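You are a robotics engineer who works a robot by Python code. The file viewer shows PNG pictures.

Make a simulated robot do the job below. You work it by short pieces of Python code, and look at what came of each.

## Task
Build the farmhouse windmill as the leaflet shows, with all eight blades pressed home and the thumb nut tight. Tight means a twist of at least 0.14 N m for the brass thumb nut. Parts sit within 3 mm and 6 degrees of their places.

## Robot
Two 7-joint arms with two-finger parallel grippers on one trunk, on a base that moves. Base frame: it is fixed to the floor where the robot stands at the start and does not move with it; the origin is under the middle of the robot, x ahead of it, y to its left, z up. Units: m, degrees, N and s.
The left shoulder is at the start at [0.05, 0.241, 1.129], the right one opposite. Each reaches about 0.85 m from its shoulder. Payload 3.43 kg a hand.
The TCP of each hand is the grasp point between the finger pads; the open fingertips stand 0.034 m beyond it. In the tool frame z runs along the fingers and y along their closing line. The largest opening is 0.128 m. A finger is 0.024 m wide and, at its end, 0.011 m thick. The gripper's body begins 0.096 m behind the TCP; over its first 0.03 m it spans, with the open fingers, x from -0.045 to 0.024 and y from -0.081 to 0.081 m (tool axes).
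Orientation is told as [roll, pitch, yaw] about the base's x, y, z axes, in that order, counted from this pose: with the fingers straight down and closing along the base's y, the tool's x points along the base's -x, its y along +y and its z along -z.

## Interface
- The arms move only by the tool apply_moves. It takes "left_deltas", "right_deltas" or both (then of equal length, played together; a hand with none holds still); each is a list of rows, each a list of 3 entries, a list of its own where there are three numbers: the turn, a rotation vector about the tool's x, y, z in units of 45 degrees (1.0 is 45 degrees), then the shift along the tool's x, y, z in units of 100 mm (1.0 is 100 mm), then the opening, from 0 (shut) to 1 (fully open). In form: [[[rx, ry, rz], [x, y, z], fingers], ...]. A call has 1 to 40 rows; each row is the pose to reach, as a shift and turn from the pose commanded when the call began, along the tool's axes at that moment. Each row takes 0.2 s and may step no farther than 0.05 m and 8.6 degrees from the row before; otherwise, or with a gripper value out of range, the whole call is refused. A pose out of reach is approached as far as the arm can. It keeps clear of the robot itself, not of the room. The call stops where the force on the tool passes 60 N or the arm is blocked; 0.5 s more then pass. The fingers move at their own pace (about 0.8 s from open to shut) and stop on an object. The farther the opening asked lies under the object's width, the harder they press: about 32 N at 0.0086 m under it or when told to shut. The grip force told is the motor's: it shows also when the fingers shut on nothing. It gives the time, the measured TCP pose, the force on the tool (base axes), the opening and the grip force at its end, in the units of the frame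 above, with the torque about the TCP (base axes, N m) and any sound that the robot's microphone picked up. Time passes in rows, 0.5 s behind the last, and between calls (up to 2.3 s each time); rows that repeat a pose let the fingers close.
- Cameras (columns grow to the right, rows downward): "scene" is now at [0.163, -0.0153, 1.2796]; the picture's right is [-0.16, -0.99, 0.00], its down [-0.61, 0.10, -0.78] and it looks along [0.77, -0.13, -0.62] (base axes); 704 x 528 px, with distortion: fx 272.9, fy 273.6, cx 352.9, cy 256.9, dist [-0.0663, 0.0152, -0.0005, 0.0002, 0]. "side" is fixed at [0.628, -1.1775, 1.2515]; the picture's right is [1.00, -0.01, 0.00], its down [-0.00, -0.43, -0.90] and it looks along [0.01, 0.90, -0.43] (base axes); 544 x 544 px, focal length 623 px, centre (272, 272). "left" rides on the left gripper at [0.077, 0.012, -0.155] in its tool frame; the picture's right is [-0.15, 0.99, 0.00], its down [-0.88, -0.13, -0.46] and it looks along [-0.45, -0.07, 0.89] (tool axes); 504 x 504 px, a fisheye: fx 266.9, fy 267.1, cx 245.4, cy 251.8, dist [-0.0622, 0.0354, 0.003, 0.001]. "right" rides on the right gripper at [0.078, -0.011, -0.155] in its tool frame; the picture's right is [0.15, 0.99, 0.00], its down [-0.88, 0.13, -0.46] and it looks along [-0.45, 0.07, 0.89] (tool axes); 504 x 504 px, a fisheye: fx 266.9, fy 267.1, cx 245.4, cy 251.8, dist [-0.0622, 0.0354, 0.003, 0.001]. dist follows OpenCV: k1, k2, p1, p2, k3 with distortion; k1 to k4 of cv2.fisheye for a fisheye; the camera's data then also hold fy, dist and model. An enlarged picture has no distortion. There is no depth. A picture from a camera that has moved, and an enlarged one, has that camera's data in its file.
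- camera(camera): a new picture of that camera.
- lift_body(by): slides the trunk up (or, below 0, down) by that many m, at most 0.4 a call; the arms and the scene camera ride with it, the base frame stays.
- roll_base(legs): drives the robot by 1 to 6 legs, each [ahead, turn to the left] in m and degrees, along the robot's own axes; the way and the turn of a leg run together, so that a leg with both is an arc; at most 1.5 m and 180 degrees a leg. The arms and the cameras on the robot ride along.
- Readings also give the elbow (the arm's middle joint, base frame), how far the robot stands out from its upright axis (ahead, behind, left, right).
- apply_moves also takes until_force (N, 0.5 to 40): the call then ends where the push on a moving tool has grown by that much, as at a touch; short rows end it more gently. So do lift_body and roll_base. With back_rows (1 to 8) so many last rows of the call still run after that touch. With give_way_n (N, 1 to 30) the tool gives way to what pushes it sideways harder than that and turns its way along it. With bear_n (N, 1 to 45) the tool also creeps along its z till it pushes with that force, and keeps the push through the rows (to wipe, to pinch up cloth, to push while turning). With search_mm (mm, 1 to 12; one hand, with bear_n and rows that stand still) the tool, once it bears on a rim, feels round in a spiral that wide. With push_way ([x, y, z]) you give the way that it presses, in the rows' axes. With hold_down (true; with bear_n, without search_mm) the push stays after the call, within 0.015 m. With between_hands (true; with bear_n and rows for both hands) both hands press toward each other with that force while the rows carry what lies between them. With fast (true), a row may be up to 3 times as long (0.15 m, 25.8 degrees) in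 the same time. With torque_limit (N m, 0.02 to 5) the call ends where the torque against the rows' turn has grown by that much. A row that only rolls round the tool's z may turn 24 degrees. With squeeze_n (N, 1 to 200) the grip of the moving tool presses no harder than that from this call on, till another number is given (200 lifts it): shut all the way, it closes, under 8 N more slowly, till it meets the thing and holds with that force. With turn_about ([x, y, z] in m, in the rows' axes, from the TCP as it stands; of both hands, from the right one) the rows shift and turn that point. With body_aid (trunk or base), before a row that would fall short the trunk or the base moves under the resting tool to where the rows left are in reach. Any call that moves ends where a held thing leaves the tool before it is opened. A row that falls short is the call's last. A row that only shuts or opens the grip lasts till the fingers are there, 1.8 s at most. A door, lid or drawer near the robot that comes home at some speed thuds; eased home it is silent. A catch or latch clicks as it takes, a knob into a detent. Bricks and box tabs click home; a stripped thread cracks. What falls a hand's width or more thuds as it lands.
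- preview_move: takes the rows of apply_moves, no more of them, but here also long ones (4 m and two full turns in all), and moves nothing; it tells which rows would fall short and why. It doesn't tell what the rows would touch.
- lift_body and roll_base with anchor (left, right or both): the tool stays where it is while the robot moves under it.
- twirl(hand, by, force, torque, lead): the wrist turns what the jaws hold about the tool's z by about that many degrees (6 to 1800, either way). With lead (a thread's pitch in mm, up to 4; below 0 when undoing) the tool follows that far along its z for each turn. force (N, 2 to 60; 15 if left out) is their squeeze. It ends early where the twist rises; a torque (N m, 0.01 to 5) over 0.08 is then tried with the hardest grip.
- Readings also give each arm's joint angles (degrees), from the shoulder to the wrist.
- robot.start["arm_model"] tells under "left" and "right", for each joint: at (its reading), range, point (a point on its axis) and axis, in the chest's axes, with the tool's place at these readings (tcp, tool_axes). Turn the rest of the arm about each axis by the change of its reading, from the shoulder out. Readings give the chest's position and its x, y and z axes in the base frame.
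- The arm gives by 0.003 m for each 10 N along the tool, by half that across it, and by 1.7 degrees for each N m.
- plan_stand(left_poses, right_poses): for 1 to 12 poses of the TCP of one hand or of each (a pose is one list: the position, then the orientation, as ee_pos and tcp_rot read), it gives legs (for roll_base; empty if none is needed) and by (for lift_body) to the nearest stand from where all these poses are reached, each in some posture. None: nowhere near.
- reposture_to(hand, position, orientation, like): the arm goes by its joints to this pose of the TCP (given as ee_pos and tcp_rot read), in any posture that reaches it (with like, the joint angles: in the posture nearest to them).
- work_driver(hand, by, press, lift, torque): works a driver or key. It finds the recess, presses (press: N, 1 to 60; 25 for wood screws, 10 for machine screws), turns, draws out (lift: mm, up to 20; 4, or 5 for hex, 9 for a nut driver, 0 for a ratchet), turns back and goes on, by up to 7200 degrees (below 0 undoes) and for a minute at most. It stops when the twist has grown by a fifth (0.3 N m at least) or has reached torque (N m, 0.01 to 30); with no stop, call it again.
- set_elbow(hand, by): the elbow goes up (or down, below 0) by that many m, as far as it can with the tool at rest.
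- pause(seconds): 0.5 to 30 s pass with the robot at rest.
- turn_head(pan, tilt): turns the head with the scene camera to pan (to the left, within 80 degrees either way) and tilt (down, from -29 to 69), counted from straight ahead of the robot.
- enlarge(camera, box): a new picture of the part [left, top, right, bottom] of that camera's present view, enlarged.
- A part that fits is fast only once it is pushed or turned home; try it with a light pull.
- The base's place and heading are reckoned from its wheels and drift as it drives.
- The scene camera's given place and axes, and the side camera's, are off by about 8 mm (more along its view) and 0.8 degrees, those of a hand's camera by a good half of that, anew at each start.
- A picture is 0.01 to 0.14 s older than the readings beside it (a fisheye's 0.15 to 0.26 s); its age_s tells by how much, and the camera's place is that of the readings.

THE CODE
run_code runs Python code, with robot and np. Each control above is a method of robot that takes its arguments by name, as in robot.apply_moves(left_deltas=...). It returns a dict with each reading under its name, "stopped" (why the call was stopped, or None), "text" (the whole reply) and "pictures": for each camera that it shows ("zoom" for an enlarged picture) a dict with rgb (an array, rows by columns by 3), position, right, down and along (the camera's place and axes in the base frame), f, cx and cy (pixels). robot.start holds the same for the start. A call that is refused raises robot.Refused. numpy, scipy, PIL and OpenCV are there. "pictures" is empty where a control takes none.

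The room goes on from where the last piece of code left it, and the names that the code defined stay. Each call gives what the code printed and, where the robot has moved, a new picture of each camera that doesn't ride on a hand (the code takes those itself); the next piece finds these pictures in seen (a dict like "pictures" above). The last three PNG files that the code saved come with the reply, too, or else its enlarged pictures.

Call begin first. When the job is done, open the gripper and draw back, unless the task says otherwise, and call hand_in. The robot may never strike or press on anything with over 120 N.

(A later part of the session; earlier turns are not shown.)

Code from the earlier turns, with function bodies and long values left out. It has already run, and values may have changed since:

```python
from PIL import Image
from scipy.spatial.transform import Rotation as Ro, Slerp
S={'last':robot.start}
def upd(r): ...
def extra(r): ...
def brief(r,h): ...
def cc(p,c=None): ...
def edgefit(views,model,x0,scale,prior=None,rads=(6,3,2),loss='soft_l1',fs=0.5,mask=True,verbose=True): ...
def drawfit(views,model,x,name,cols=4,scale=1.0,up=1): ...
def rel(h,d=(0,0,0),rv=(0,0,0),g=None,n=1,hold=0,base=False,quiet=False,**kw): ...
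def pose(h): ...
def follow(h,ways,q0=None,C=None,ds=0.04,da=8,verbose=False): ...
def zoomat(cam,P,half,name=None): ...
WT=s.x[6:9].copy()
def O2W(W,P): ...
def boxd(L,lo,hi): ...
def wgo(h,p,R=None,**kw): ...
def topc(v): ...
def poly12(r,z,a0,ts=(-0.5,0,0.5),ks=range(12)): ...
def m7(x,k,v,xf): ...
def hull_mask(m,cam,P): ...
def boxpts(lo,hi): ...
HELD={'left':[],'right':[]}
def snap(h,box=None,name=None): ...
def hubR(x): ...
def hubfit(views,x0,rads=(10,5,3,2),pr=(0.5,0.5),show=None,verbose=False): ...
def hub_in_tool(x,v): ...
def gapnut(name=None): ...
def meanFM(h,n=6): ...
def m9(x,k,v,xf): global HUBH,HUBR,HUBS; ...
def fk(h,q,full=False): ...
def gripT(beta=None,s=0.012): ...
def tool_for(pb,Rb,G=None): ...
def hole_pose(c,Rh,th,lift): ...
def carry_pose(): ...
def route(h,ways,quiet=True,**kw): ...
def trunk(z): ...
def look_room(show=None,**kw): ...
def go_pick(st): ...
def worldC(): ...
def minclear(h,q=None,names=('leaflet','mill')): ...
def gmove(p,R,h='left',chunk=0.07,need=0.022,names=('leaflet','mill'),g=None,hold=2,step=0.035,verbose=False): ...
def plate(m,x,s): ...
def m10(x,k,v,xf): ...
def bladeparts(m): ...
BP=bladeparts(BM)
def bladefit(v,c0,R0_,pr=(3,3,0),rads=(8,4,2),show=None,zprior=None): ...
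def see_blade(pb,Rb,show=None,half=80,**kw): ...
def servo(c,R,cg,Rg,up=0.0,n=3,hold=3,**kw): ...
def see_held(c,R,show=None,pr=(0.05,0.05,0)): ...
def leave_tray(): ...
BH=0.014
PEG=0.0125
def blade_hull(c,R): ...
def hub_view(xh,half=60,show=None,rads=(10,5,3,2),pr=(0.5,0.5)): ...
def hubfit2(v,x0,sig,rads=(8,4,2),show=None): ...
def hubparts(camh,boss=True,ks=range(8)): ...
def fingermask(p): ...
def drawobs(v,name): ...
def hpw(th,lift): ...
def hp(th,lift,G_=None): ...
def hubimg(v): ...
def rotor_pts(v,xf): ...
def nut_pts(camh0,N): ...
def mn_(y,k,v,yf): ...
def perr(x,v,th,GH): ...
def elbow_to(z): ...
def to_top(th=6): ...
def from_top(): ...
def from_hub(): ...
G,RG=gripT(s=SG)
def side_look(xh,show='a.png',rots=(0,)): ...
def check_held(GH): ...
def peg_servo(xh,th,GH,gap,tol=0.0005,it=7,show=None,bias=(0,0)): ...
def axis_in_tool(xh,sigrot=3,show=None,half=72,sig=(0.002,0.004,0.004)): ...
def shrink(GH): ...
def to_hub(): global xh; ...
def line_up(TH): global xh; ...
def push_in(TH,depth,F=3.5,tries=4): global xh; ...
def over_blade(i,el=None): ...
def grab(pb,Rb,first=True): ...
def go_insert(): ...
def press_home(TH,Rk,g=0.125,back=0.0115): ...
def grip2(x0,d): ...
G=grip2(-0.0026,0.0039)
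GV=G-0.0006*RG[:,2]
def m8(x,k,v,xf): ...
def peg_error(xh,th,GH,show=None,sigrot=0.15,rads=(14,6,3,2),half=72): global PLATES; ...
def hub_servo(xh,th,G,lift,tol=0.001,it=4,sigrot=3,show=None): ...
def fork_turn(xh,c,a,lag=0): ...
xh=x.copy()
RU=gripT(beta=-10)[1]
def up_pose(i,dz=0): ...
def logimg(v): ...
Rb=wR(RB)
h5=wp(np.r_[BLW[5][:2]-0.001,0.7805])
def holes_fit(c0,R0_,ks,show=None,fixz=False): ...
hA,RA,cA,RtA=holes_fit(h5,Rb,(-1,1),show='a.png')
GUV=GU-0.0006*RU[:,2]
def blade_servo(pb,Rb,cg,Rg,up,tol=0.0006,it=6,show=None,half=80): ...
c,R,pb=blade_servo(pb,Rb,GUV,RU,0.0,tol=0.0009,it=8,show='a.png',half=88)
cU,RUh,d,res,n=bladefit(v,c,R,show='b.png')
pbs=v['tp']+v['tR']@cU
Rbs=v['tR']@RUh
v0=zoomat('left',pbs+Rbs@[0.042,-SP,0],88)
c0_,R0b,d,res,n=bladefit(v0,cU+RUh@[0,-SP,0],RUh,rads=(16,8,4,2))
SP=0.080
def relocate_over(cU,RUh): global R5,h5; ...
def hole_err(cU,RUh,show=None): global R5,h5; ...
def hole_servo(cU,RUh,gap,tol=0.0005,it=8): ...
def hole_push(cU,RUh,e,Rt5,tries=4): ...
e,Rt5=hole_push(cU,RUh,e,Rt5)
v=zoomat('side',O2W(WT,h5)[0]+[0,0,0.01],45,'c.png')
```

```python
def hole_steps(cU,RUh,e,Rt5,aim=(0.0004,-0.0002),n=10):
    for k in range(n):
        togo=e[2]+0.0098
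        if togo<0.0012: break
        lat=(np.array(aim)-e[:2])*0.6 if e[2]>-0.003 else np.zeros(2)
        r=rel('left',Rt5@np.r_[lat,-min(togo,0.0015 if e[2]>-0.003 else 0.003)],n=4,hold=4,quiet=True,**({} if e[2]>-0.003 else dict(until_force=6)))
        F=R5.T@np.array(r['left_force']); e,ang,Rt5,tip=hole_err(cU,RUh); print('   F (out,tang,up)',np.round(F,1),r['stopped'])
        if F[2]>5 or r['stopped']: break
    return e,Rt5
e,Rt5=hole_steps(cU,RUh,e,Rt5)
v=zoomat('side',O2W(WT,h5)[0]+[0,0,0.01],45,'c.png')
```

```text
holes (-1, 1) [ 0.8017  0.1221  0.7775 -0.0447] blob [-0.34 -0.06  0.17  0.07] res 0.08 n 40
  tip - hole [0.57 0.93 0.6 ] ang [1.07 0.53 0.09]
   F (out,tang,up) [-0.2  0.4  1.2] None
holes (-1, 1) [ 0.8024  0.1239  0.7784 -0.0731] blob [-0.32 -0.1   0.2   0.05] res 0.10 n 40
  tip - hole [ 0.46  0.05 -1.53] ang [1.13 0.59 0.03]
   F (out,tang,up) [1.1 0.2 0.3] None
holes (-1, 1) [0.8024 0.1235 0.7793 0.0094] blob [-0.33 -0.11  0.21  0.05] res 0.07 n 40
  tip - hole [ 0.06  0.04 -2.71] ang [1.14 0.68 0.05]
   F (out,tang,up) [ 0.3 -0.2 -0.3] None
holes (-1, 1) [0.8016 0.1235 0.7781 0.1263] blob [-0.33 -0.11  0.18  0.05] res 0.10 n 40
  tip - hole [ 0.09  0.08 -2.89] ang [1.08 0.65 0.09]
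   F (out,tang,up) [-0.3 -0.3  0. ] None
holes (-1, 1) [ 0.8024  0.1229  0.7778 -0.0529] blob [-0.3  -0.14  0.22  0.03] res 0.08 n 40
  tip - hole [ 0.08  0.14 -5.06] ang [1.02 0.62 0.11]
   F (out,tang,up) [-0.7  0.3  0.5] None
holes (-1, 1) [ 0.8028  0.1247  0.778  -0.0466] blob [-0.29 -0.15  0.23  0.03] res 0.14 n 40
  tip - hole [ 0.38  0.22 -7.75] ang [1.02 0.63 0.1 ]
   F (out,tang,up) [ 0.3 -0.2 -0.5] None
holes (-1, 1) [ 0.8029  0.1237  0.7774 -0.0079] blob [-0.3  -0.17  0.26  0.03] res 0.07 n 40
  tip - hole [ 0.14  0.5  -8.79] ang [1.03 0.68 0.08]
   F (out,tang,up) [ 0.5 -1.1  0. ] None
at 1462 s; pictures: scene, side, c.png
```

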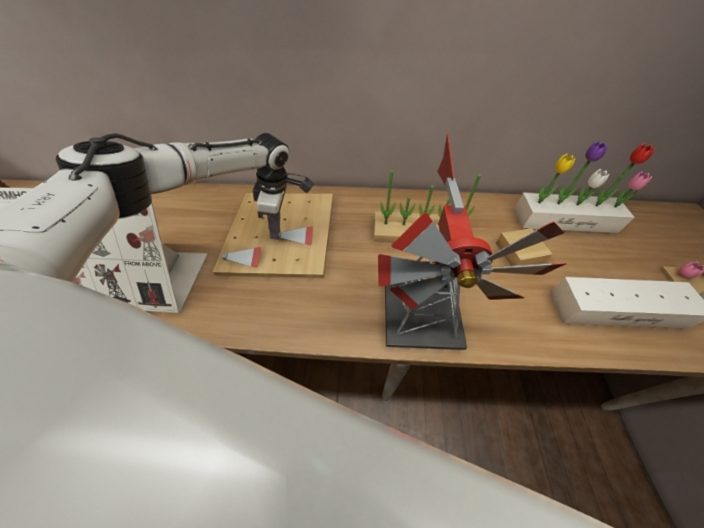

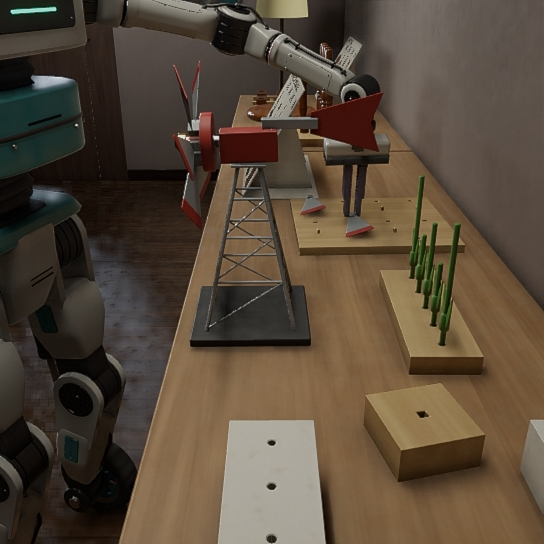

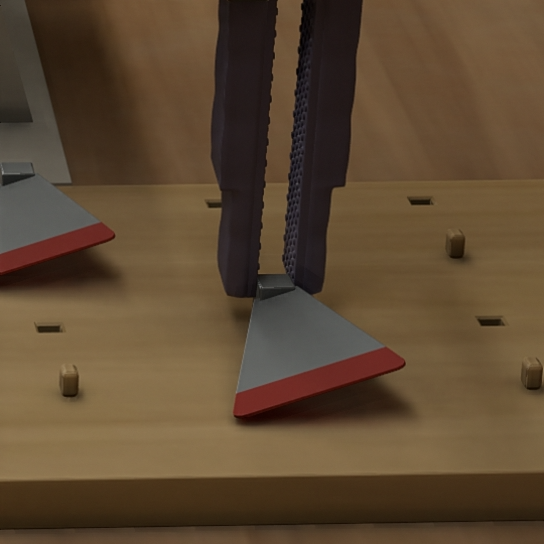

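```python
def regrip5():
    r=rel('left',g=0.2,hold=3,quiet=True)
    r=rel('left',RUh[:,2]*0.05,n=5,quiet=True)
    pb,Rb=h5+[0,0,0.0167],R5; pt,Rt=tool_for(pb,Rb,(G,RG))
    gmove(pt+[0,0,0.07],Rt,hold=0,need=0.035); gmove(pt+[0,0,0.035],Rt,need=0.035)
    for k in range(3):
        mc=minclear('left',follow('left',[(pt,Rt)])[-1][2])
        if mc[0]>0.028 or mc[2] not in('fore','upper'): break
        r=upd(robot.set_elbow(hand='left',by=0.025)); print('elbow up',mc,r['left_elbow'],extra(r))
    return pb,Rb
pb,Rb=regrip5()
def grab(pb,Rb,first=True):
    if first: c,R,pb=blade_servo(pb,Rb,GV,RG,0.010,tol=0.0015,it=4)
    c,R,pb=blade_servo(pb,Rb,GV,RG,0.0,tol=0.0006,it=16,show='b.png')
    e0=RG.T@(c-GV)
    if np.linalg.norm(e0)>0.0009: raise RuntimeError('not settled')
    r=rel('left',g=0,hold=4)
    if not 0.011<r['left_gripper_width']<0.0128: raise RuntimeError('grip')
    c1,R1,v=see_held(c,R)
    r=rel('left',R[:,2]*0.007,n=6,hold=1,until_force=8,quiet=True)
    if r['stopped'] or extra(r): brief(r,'left'); raise RuntimeError('lift')
    c2,R2,v=see_held(c,R)
    r=rel('left',R[:,2]*0.025,n=6,hold=2)
    ch,Rh,v=see_held(c,R,show='a.png'); es=np.array([RG.T@(t-GV) for t in (c1,c2,ch)]); z=(e0[2]+es[0,2]-0.0003)/2
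    e=np.array([np.mean(es[:,0]+0.35*(es[:,2]-z)),es[:,1].mean(),z]); print('GH offset',np.round(e*1000,2))
    GH=(GV+RG@e,Rh); HELD['left']=blade_hull(*GH); return GH
GH=shrink(grab(pb,Rb))
```

```text
at [0.8015 0.1316 0.8974] q [67, 58, -77, 51, 115, -72, 94] clear (0.073, 'leaflet', 'fore')
at [0.8004 0.1337 0.8584] q [63, 55, -76, 46, 116, -70, 90] clear (0.049, 'leaflet', 'fore')
 err [  1.42   0.32 -23.1 ] ang 1.00 res 0.10 n 89
 err [-0.63 -0.59 -0.22] ang 0.85 res 0.31 n 88
 err [ 0.14 -0.86 -1.62] ang 0.82 res 0.10 n 88
 err [ 0.2   0.37 -0.28] ang 0.18 res 0.12 n 90
F [1.4, -0.2, 0.0] (0.04, 'leaflet', 'fore')
 err [  0.33   0.45 -10.51] ang 0.21 res 0.08 n 90
 err [-0.51 -0.63 -0.4 ] ang 0.57 res 0.16 n 88
 err [-0.47  0.07 -0.53] ang 0.20 res 0.06 n 89
 err [ 0.81 -0.18  0.52] ang 0.10 res 0.10 n 90
 err [-0.21  0.85  0.7 ] ang 0.11 res 0.07 n 90
 err [-0.42 -0.24  0.01] ang 0.33 res 0.27 n 89
 err [-0.23  0.04 -0.87] ang 0.43 res 0.10 n 90
 err [ 0.05 -0.05  0.18] ang 0.24 res 0.10 n 89
F [0.3, 0.1, -0.5] (0.037, 'leaflet', 'fore')
left t 1481.2 pos [0.8003, 0.1323, 0.826] rot [-0.6, 30.1, 94.0] F [-0.1, -0.3, 0.8] M [0.03, 0.02, 0.01] w 0.0117 gf 31.6 q [59, 53, -75, 42, 117, -68, 88] stop None
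held [-8.51 -0.08 32.04] vs plan [-0.55  0.08  0.14] [-0.55 -0.3  -0.25] res 0.15 n 68
held [-8.53 -0.13 32.25] vs plan [-0.48  0.13 -0.05] [-0.61 -0.31 -0.28] res 0.12 n 67
left t 1484.5 pos [0.8012, 0.1327, 0.8576] rot [-0.5, 30.0, 93.9] F [0.0, 0.0, -0.3] M [0.04, 0.01, 0.0] w 0.0117 gf 31.6 q [62, 56, -74, 48, 116, -69, 92] stop None
held [-8.97 -0.15 33.12] vs plan [-0.41  0.15 -1.02] [-0.21 -0.81 -0.32] res 0.22 n 68
GH offset [-0.59  0.12  0.01]
at 1485 s; pictures: scene, side, b.png, a.png
```

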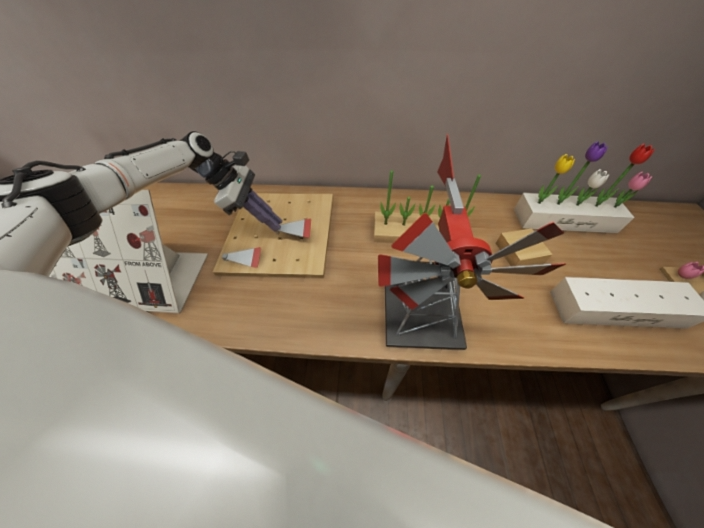

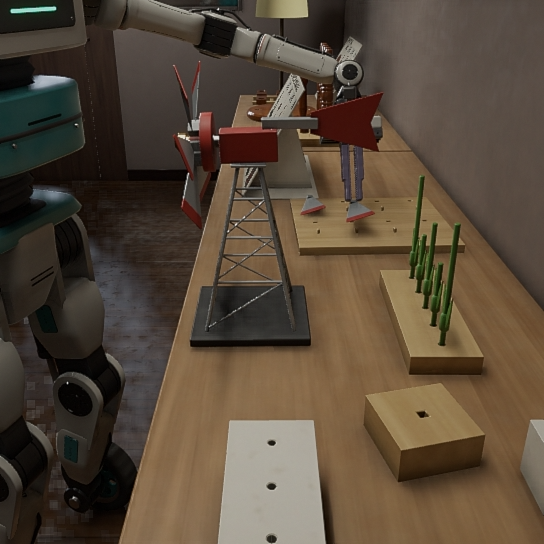

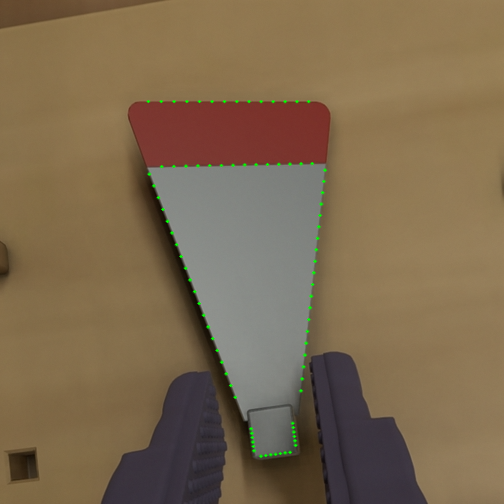

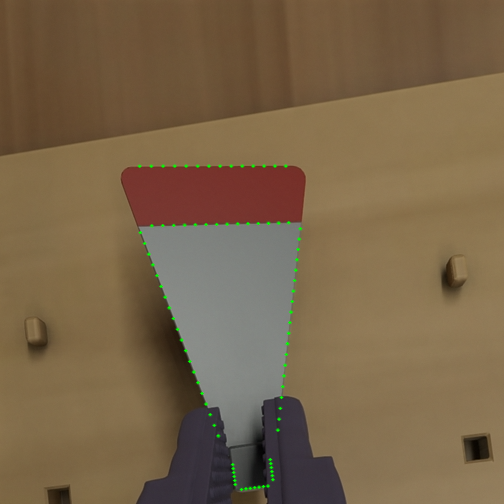

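```python
to_hub()
xh,vs=side_look(xh,rots=(0,-7,7))
PLATES=False
try: x,res,n=hubfit2(vs,xh,[0.01,0.01,0.01,1,1,0.3],rads=(6,3,2)); print(np.round(x,4),res,n,x[3]-WT[2]); drawfit([vs],m8,x,'b.png',1)
finally: PLATES=True
```

```text
at [0.7994 0.1015 1.0596] q [84, 63, -74, 64, 110, -86, 113] clear (0.177, 'leaflet', 'body')
at [0.7997 0.1034 1.1554] q [95, 58, -70, 57, 107, -98, 116] clear (0.23, 'leaflet', 'fore')
at [0.6193 0.1006 1.1565] q [91, 87, -67, 106, 120, -93, 132] clear (0.229, 'mill', 'fing')
drove to [ -0.275  -0.241 -19.763]
trunk 1.1809 None []
locate score 0.045 res 0.68 n 112/112 shift [ 0.0072 -0.0045  0.0892] robot [ -0.282  -0.235 -19.852] OK
locate score 0.048 res 0.61 n 112/112 shift [-0.     -0.0001 -0.0153] robot [ -0.268  -0.237 -20.237] OK
left t 1508.3 pos [0.4251, -0.2915, 1.0333] rot [0.4, -61.2, 2.4] F [0.0, -0.9, 1.1] M [0.0, 0.01, -0.03] w 0.0117 gf 32.2 q [88, 26, -94, 93, 27, -86, 93] stop None
hub [ 0.5477 -0.2828  1.0452  0.8478 -1.4597  4.8833] res 0.43 n 300 good 170
hub [ 0.5477 -0.2828  1.0452  0.8478 -1.4597  4.8833] res 0.43 n 300 good 170
hub [ 0.5477 -0.2828  1.0452  0.8478 -1.4597  4.8833] res 0.43 n 300 good 170
[ 0.5475 -0.283   1.0452  1.4338 -1.5196  5.0201] 0.2916558942936156 115 -0.6028865672479577
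at 1510 s; pictures: scene, side, a.png, b.png
```

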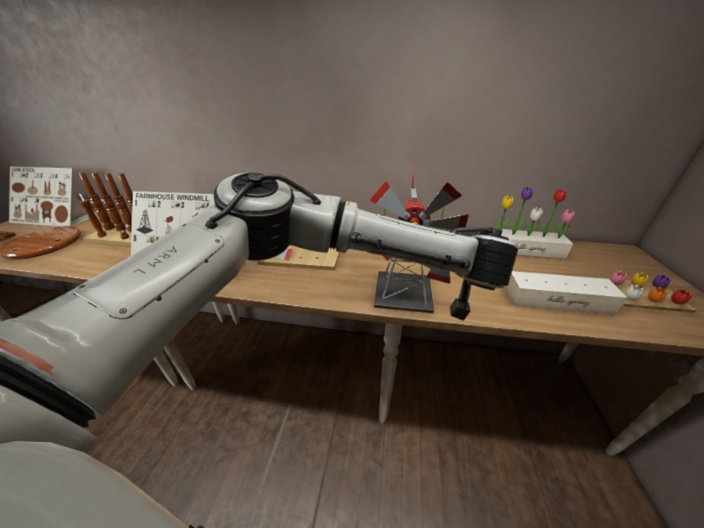

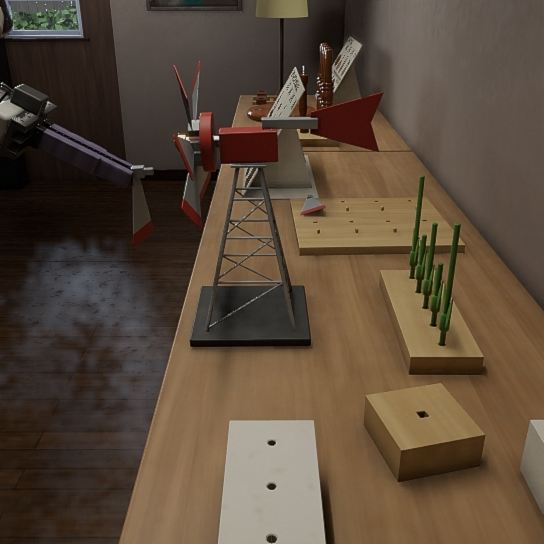

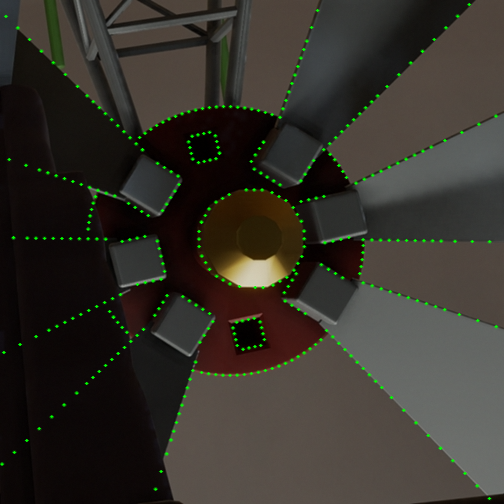

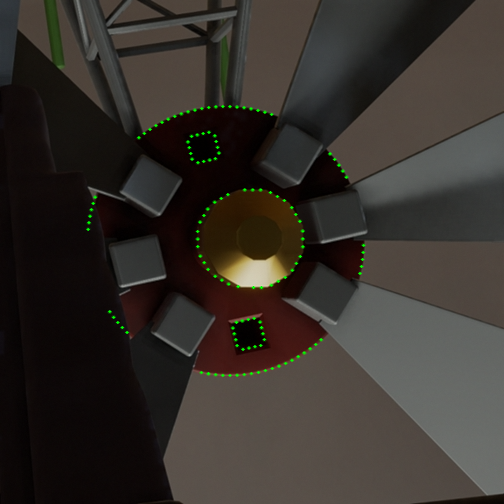

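```python
xh=(xh+x)/2
TH=180
e,Rk=line_up(TH)
e,Rk,xh=peg_servo(xh,TH,GH,0.003,tol=0.0006,it=9,show='a.png')
d,sn,Rk=push_in(TH,0.0105)
print(d,sn)
```

```text
left t 1512.7 pos [0.4589, -0.285, 1.0218] rot [-11.1, -61.3, 10.7] F [0.6, -0.2, -0.6] M [0.01, 0.02, 0.0] w 0.0117 gf 31.4 q [96, 28, -107, 89, 31, -71, 102] stop None
peg-socket [ 1.21 -4.09 30.18] (plates [ 1.2 -4.2 30.1] ) ang [0.2 0.4 0.3] res 0.36/0.21 n 100/25 rot 4.5
peg-socket [ 0.83 -0.13 13.15] (plates [ 0.8 -0.1 13.1] ) ang [0.5 0.1 0.3] res 0.45/0.43 n 98/24 rot 4.7
peg-socket [ 0.85 -0.02 12.98] (plates [ 0.9 -0.1 12.9] ) ang [0.4 0.3 0.3] res 0.36/0.39 n 100/24 rot 4.7
peg-socket [ 1.08  0.77 11.78] (plates [ 1.1  0.8 11.8] ) ang [0.4 0.1 0.3] res 0.41/0.44 n 105/25 rot 4.7
peg-socket [ 0.32  0.14 11.91] (plates [ 0.3  0.1 11.9] ) ang [0.3 0.2 0.3] res 0.37/0.43 n 98/24 rot 4.6
peg-socket [ 0.4   0.22 12.3 ] (plates [ 0.4  0.2 12.3] ) ang [0.6 0.2 0.2] res 0.45/0.34 n 98/24 rot 4.7
peg-socket [0.61 1.49 3.8 ] (plates [0.6 1.5 3.8] ) ang [-0.2  0.2  0.2] res 0.36/0.46 n 101/24 rot 4.6
peg-socket [-0.4   0.06  3.44] (plates [-0.4  0.   3.5] ) ang [-0.   0.3  0.2] res 0.42/0.35 n 102/23 rot 4.6
peg-socket [-0.38  0.06  3.55] (plates [-0.3  0.   3.6] ) ang [0.  0.2 0.2] res 0.42/0.36 n 101/23 rot 4.6
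 pushed 14.0   [-1.2, -0.5, 0.1] []
peg-socket [-0.4   0.12 -8.84] (plates [-0.4  0.1 -8.9] ) ang [0.4 0.2 1.1] res 0.27/0.31 n 102/27 rot 3.8
 pushed 1.7  SNAP [-2.6, -0.8, 0.3] ['heard: snap']
peg-socket [-0.57  0.16 -9.72] (plates [-0.6  0.1 -9.9] ) ang [0.8 0.1 0.6] res 0.32/0.25 n 102/27 rot 4.3
0.009720276998221025 True
at 1527 s; pictures: scene, side, a.png, b.png, c.png
```

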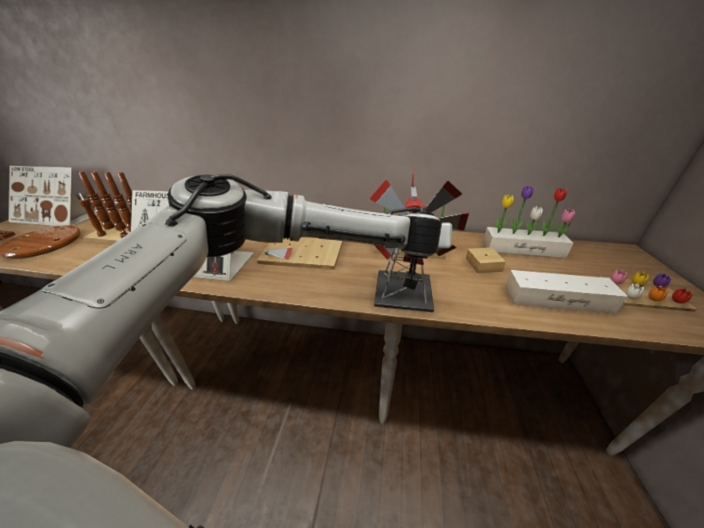

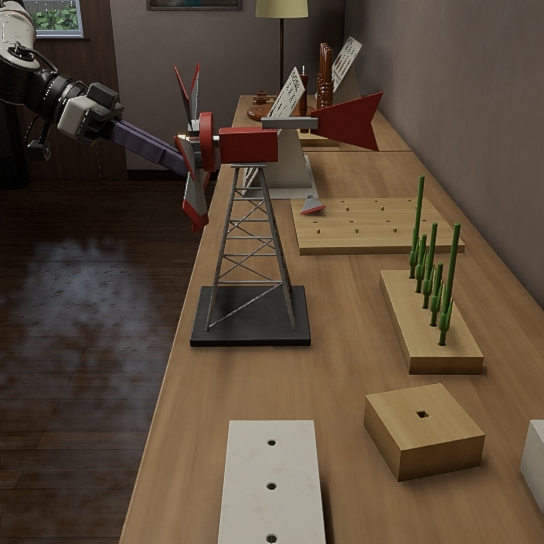

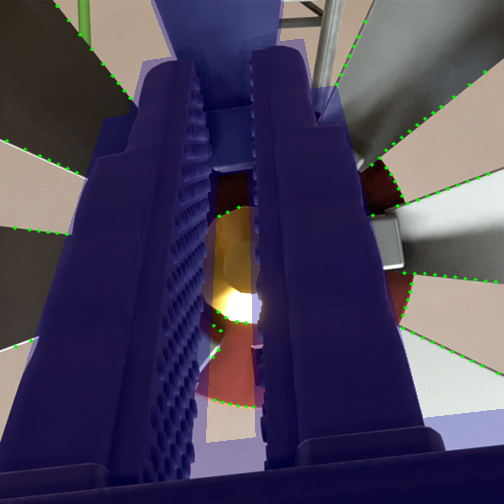

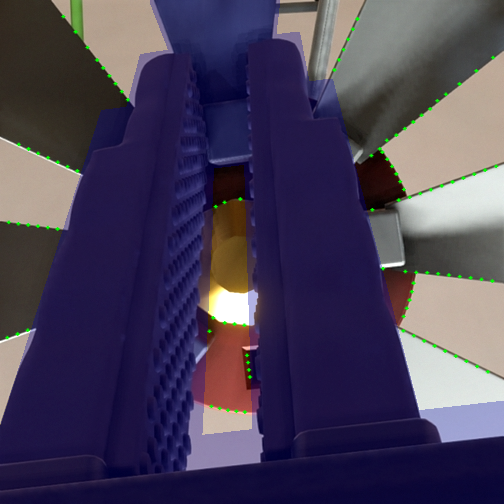

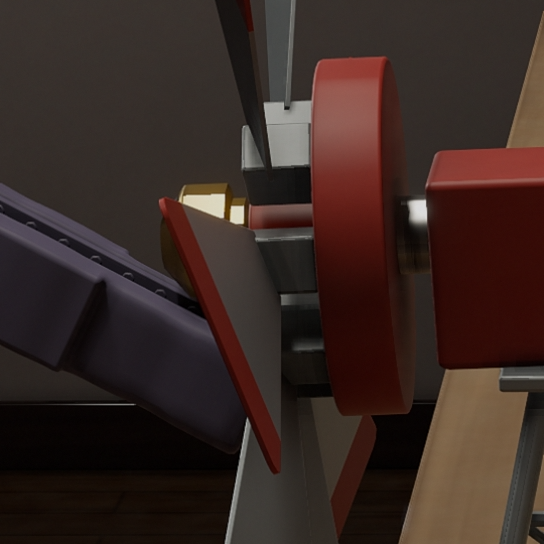

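```python
HELD['left']=[]; FILLED=[45,90,135,180,225,270,315]
r=rel('left',g=0.112,hold=3)
r=rel('left',Rk[:,2]*0.011+Rk[:,0]*0.002,n=8,hold=1)
r=rel('left',g=0,hold=3,quiet=True)
r=rel('left',-Rk[:,2]*0.012,n=24,hold=1,until_force=4)
r=rel('left',-Rk[:,2]*0.001,n=3,hold=3,until_force=5.5)
r=rel('left',Rk[:,2]*0.02,n=4,quiet=True)
r=rel('left',Rk[:,2]*0.05,g=0.75,n=3,hold=3)
v=zoomat('left',xh[:3],72); x,res,n=hubfit2(v,xh,[0.005,0.005,0.005,1,1,3],rads=(20,12,6,3,2)); print(np.round(x,4),res,n,'yaw',x[3]-WT[2]); drawfit([v],m8,x,'a.png',1)
v1=zoomat('side',[0.525,-0.30,1.045],45,'b.png')
```

```text
left t 1528.4 pos [0.4976, -0.2883, 1.0222] rot [-10.9, -61.2, 10.7] F [-3.7, 0.1, -0.9] M [0.01, 0.04, -0.11] w 0.0152 gf 1.8 q [96, 25, -107, 78, 34, -65, 98] stop None heard: pop
left t 1530.6 pos [0.4903, -0.2892, 1.0207] rot [-11.1, -61.3, 11.1] F [0.1, 0.7, 0.4] M [0.01, -0.02, -0.02] w 0.0146 gf 0.1 q [96, 25, -108, 80, 32, -66, 100] stop None
left t 1535.8 pos [0.4959, -0.2888, 1.0224] rot [-11.1, -61.3, 11.1] F [-0.2, -0.4, 0.5] M [0.0, 0.03, 0.01] w 0.0 gf 25.4 q [95, 24, -107, 79, 33, -65, 99] stop stopped in row 16 (left hand): the force on the tool changed by as much as was asked; the commanded pose now lies on the row's line, as far along as the tool got stopped in row 16 (left hand): the force on the tool changed by as much as was asked; the commanded pose now lies on the row's line, as far along as the tool got
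left t 1537.1 pos [0.4944, -0.288, 1.023] rot [-11.1, -61.3, 11.0] F [-3.0, -0.5, -0.4] M [-0.02, 0.04, -0.01] w 0.0 gf 24.7 q [95, 25, -107, 79, 33, -65, 99] stop None
left t 1539.7 pos [0.4262, -0.2897, 1.0215] rot [-10.4, -61.6, 10.3] F [1.0, -0.1, -1.1] M [-0.01, 0.02, 0.01] w 0.0959 gf 0.0 q [96, 28, -107, 96, 30, -77, 106] stop None
[ 0.5475 -0.2853  1.0469  3.4407 -0.4282 -0.3044] 0.6491442972531432 349 yaw 1.4039820731649129
at 1540 s; pictures: scene, side, a.png, b.png
```

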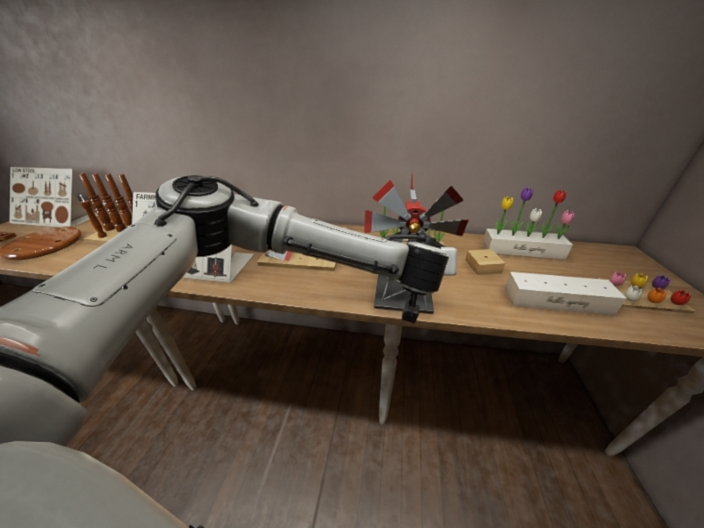

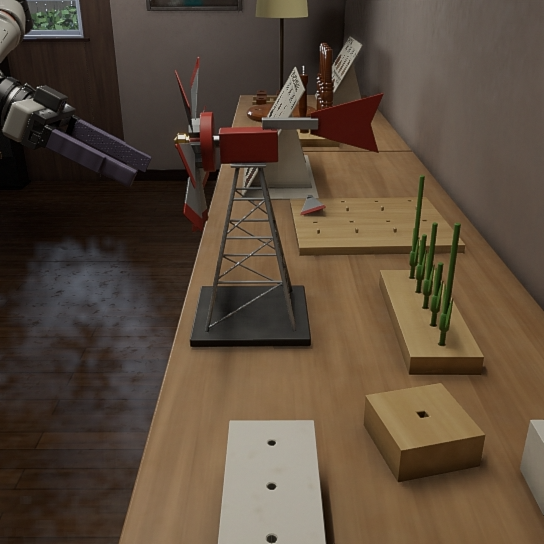

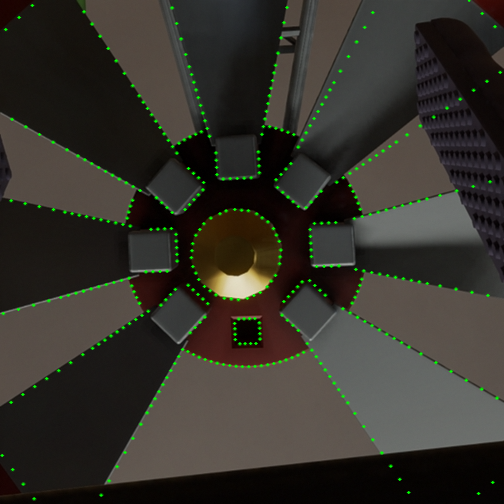

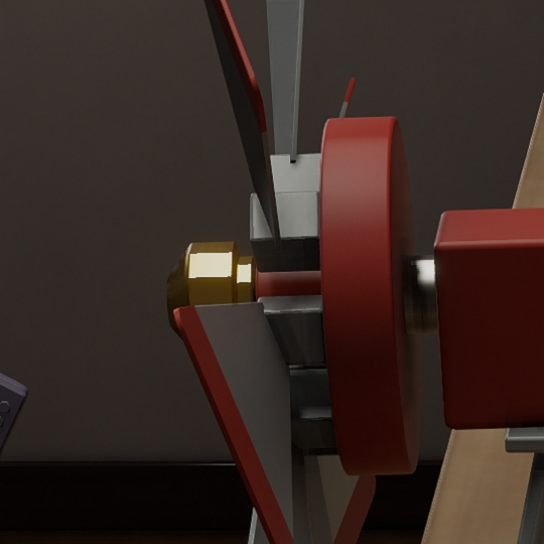

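```python
xh=x.copy()
r=rel('left',g=1.0,hold=3,quiet=True)
vw=zoomat('left',xh[:3]+[0,0,-0.03],125,'a.png')
vz=zoomat('left',xh[:3]+[0,0,-0.01],45,'b.png')
im=np.clip(255*(vz['rgb']/255.0)**0.55,0,255).astype(np.uint8); Image.fromarray(im).save('b.png')
v1=zoomat('side',[0.525,-0.30,1.0],75,'c.png')
```

```text
at 1541 s; pictures: scene, side, a.png, b.png, c.png
```

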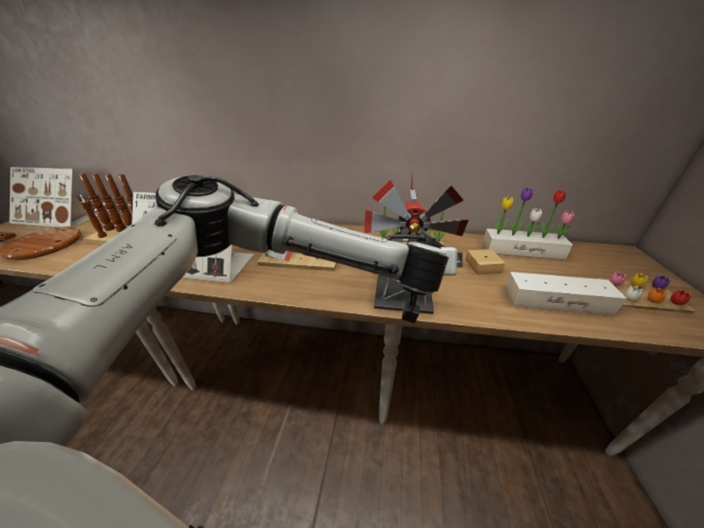

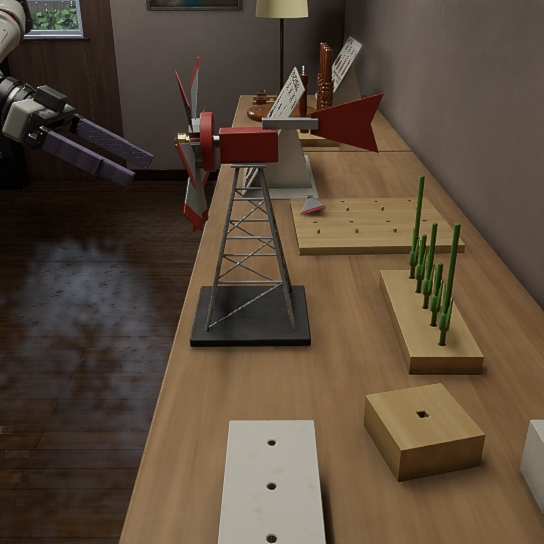

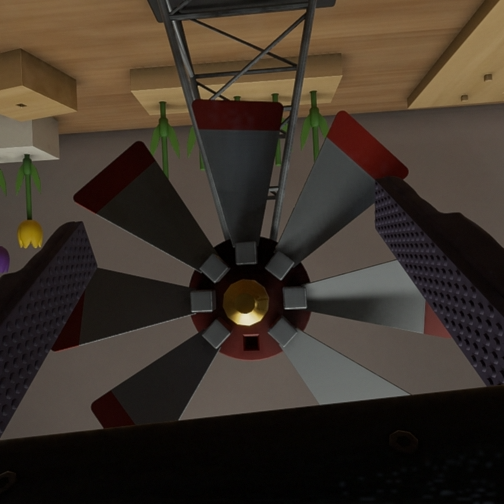

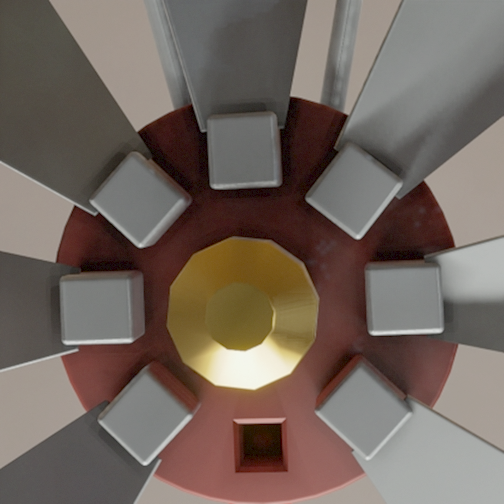

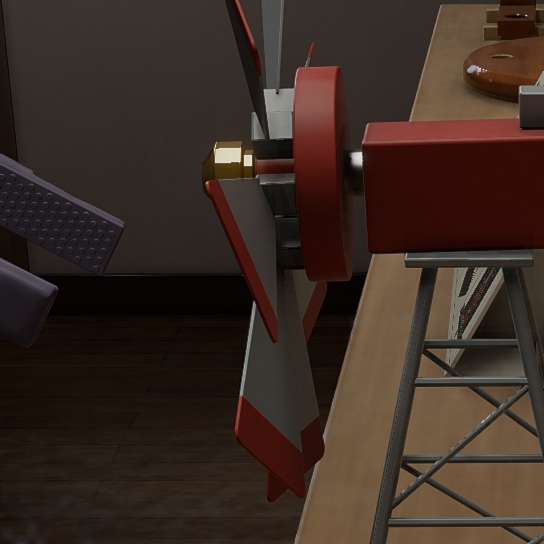

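```python
def blade_seat(v,x,th):
    cb,Rb_=hole_pose(x[:3],hubR(x),th,0); P,T,K=BP; opts=[{'chan':[0,0,1],'sig':0.8,'minG':1.2},{'chan':[0,1,0],'sig':0.8,'minG':1.5},{'chan':[0,1,0],'sig':0.8,'minG':1.5}]
    keep=[i for i in range(len(P)) if P[i,0]>0.008]
    def mm(y,k,v,yf):
        R=Rb_@Ro.from_rotvec(np.radians(y[:3])).as_matrix(); piv=np.array([0,0,-0.02])
        return cc(v),(P[keep]-piv)@R.T+cb+Rb_@piv,T[keep]@R.T,[opts[K[i]] for i in keep]
    y=edgefit([hubimg(v)],mm,np.zeros(3),[1,1,1],rads=(12,6,3,2),prior=lambda y:y*0.1,verbose=False)
    return np.round(y,1),round(float(np.median(np.abs(S['fit'].fun))),2),len(S['fit'].fun)
PLATES=False
try: x,res,n=hubfit2(vz,xh,[0.005,0.005,0.005,1,1,3],rads=(8,4,2)); print(np.round(x,4),res,n)
finally: PLATES=True
for th in FILLED: print(th,blade_seat(vw,x,th))
xh=np.r_[x[:3],(x[3:5]+xh[3:5])/2,x[5]]
GP=(grip2(0.0,0.0),RG)
route('left',[tool_for(*hole_pose(xh[:3],hubR(xh),t,l),G=GP) for t,l in ((160,0.06),(135,0.05),(135,0.025))],g=0.75,step=0.025,hold=1)
FILLED_=list(FILLED)
xh,c,R,Rk=hub_servo(xh,135,GP,0.008,show='b.png')
```

```text
[ 0.5464 -0.2853  1.047   3.1242 -1.2298 -0.4297] 0.1832895802444727 95
45 (array([ 0.8, -3.1,  0.3]), 0.08, 26)
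90 (array([-1. ,  1.3, -0.2]), 0.28, 41)
135 (array([ 2. , -2. ,  5.3]), 0.45, 57)
180 (array([-9.2, -5.8, -1. ]), 0.5, 68)
225 (array([ 2.9, -1.8,  0.7]), 0.36, 71)
270 (array([ 3.4, -2.2,  0.2]), 0.37, 46)
315 (array([-0.9, -2.1,  0.3]), 0.34, 35)
left t 1544.4 pos [0.4706, -0.2759, 1.03] rot [64.2, -37.9, -48.2] F [0.2, 1.1, 0.7] M [0.03, 0.01, 0.0] w 0.0958 gf 0.1 q [98, 6, -120, 66, 41, -88, 64] stop None
 err [ 0.36  0.53 18.31] ang [ 0.45 -0.18 -0.29] n 307 res 0.62 [ 0.5469 -0.2861  1.0466 -0.0706]
 err [-1.18  0.87 -0.42] ang [-0.13 -0.11  0.04] n 291 res 0.69 [ 0.5467 -0.2849  1.0474 -0.1018]
 err [ 0.05 -0.09  0.61] ang [-0.12 -0.08  0.06] n 287 res 0.69 [ 0.5473 -0.2847  1.0469 -0.1561]
at 1547 s; pictures: scene, side, b.png
```

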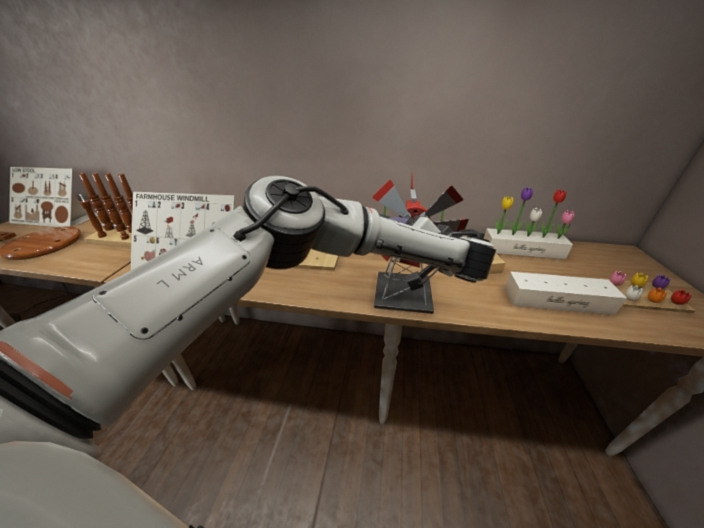

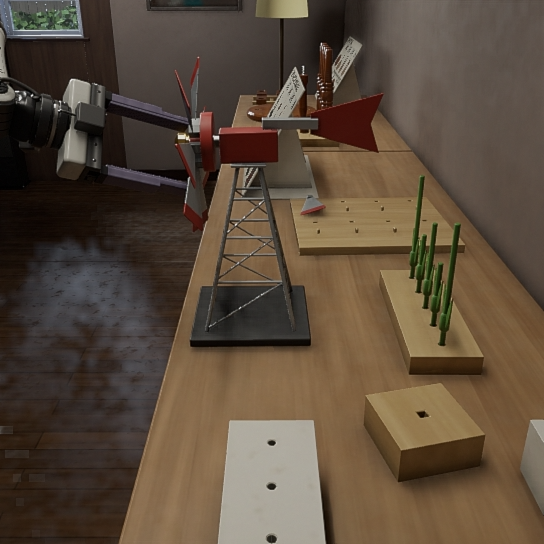

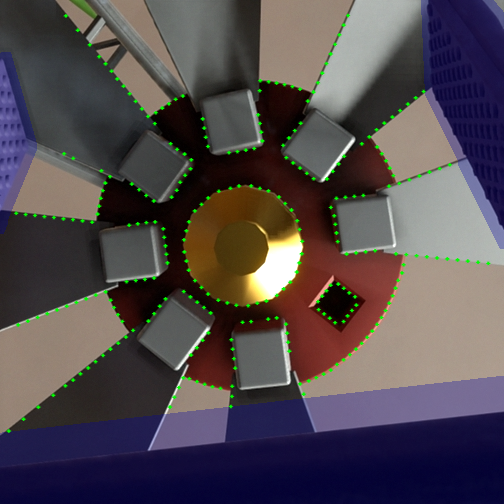

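```python
r=rel('left',g=0,hold=4,quiet=True)
r=rel('left',-Rk[:,2]*0.013,n=26,hold=1,until_force=4); sn='snap' in r['text']
v2=snap('left',[165,100,325,320],'a.png')
if not sn:
    r=rel('left',-Rk[:,2]*0.002,n=5,hold=3,until_force=6); sn='snap' in r['text']
v2=snap('left',[165,100,325,320],'b.png'); print(sn)
```

```text
left t 1553.5 pos [0.4946, -0.2717, 1.0307] rot [64.5, -38.3, -48.3] F [-0.2, 0.0, 0.5] M [-0.03, 0.0, -0.01] w 0.0 gf 23.7 q [96, 5, -119, 59, 40, -84, 61] stop stopped in row 17 (left hand): the force on the tool changed by as much as was asked; the commanded pose now lies on the row's line, as far along as the tool got heard: snap stopped in row 17 (left hand): the force on the tool changed by as much as was asked; the commanded pose now lies on the row's line, as far along as the tool got
True
at 1553 s; pictures: scene, side, a.png, b.png
```

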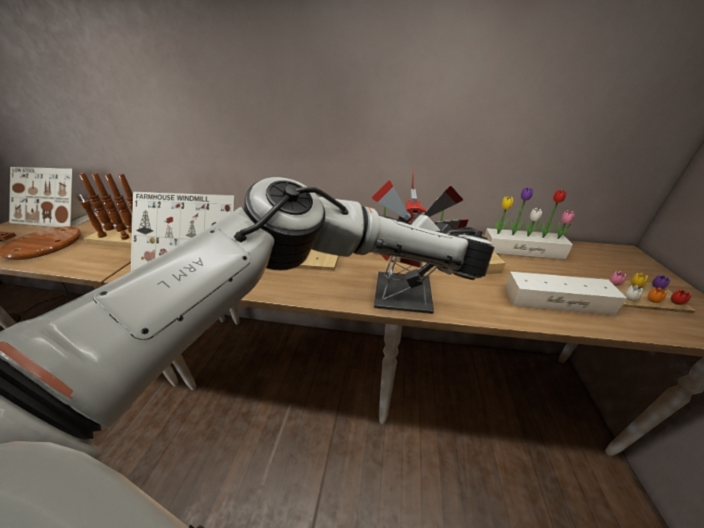

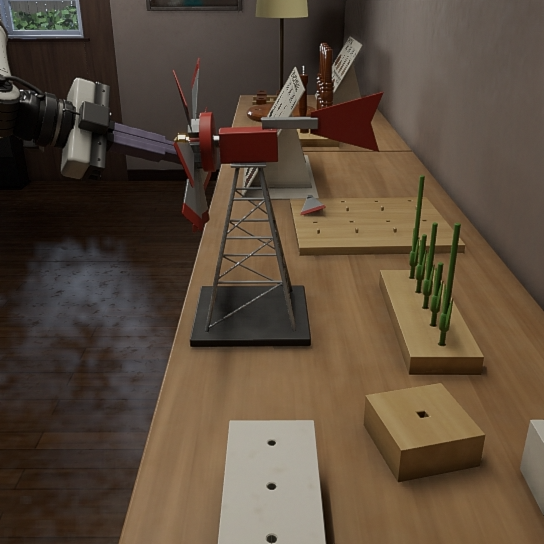

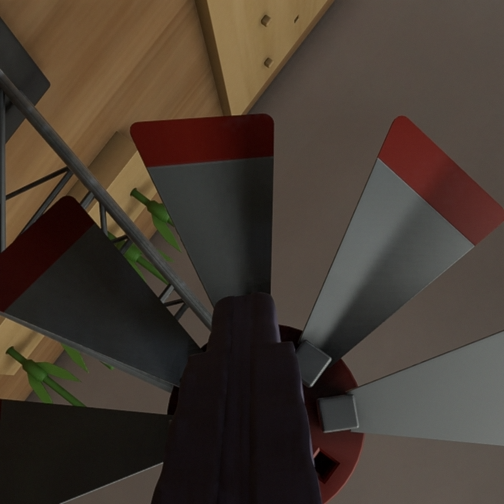

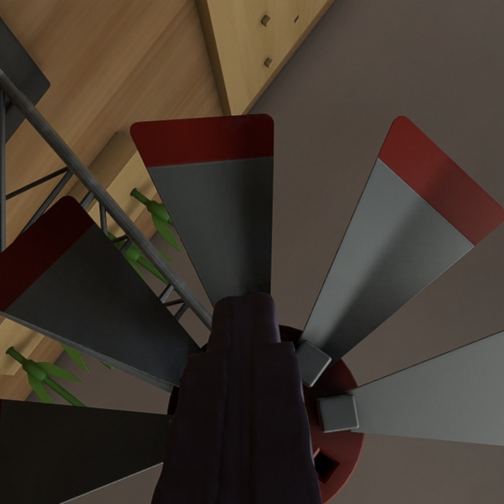

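```python
r=rel('left',Rk[:,2]*0.02,n=4,quiet=True)
r=rel('left',Rk[:,2]*0.05,g=1.0,n=3,hold=3)
def survey(xh,names=('a.png','b.png'),ths=None):
    global PLATES
    vw=zoomat('left',xh[:3]+pose('left')[1][:,0]*0.03,125); vz=zoomat('left',xh[:3],50)
    x,res,n=hubfit2(vz,xh,[0.005,0.005,0.005,1,1,3],rads=(20,12,6,3,2))
    PLATES=False
    try: x,res,n=hubfit2(vz,x,[0.005,0.005,0.005,1,1,0.5],rads=(4,2)); print(np.round(x,4),res,n)
    finally: PLATES=True
    for th in (ths or FILLED): print(th,blade_seat(vw,x,th))
    drawfit([vw],m8,x,names[0],1); Image.fromarray(np.clip(255*(vz['rgb']/255.0)**0.55,0,255).astype(np.uint8)).save(names[1])
    return x
xh=survey(xh)
```

```text
left t 1556.1 pos [0.4254, -0.2767, 1.0285] rot [64.5, -38.5, -48.3] F [-0.1, -0.4, -0.4] M [0.02, -0.02, -0.02] w 0.1279 gf 0.0 q [99, 8, -118, 77, 40, -96, 69] stop None
[ 0.5476 -0.285   1.045   2.1811 -1.8738 -0.1104] 0.21606735978672467 105
45 (array([ 0.5, -2.3, -0.5]), 0.05, 36)
90 (array([-0.2, -1.3, -0.6]), 0.16, 65)
135 (array([ 3.7, -1.7,  4.6]), 0.55, 71)
180 (array([-10.1, -17. ,  -2.6]), 0.49, 65)
225 (array([ 0.8, -6.8, -0.4]), 0.07, 48)
270 (array([-1. , -2.7, -1.3]), 0.28, 32)
315 (array([-1.3,  1.3, -0.6]), 0.1, 14)
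at 1556 s; pictures: scene, side, a.png, b.png
```

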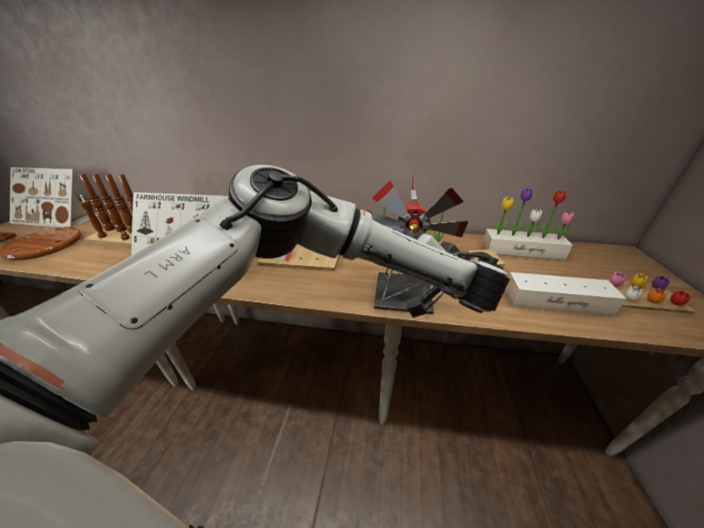

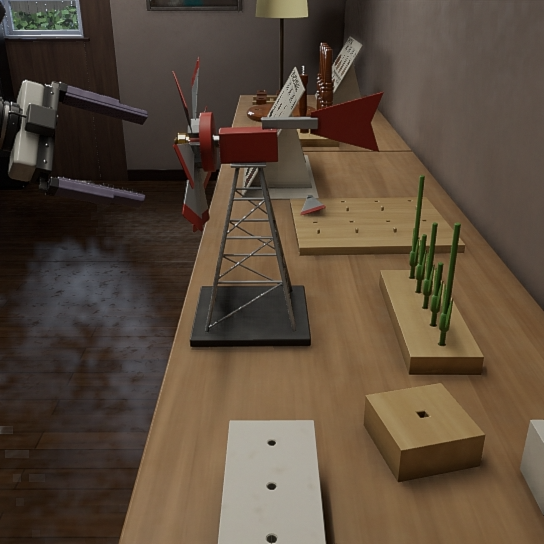

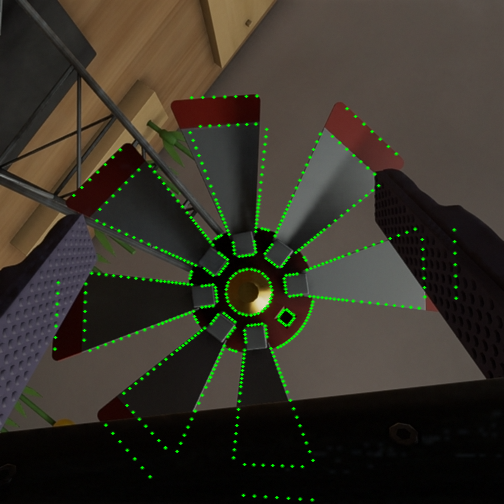

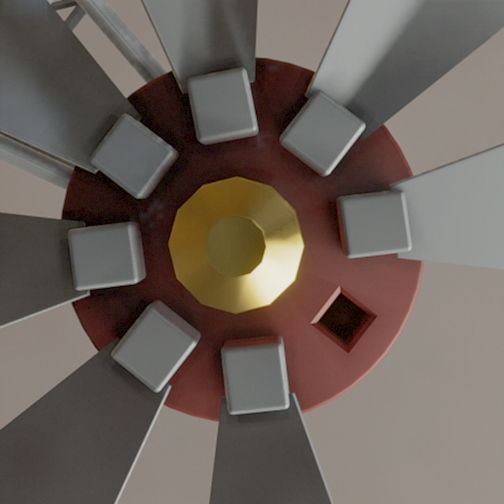

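```python
upd(robot.pause(seconds=20))
x=survey(xh,ths=[90,135])
v1=zoomat('side',[0.525,-0.30,0.98],60); v2=zoomat('side',[0.525,-0.30,1.10],60)
def gam(v,g=0.6): return np.clip(255*(v['rgb']/255.0)**g,0,255).astype(np.uint8)
Image.fromarray(np.concatenate([gam(v2),gam(v1)],1)).save('c.png')
```

```text
[ 0.5479 -0.285   1.0451  2.1017 -1.9022 -0.17  ] 0.20905122071810062 106
90 (array([ 0.1, -1.5, -0.5]), 0.13, 65)
135 (array([ 4. , -1.7,  4.8]), 0.55, 71)
at 1576 s; pictures: scene, side, a.png, b.png, c.png
```

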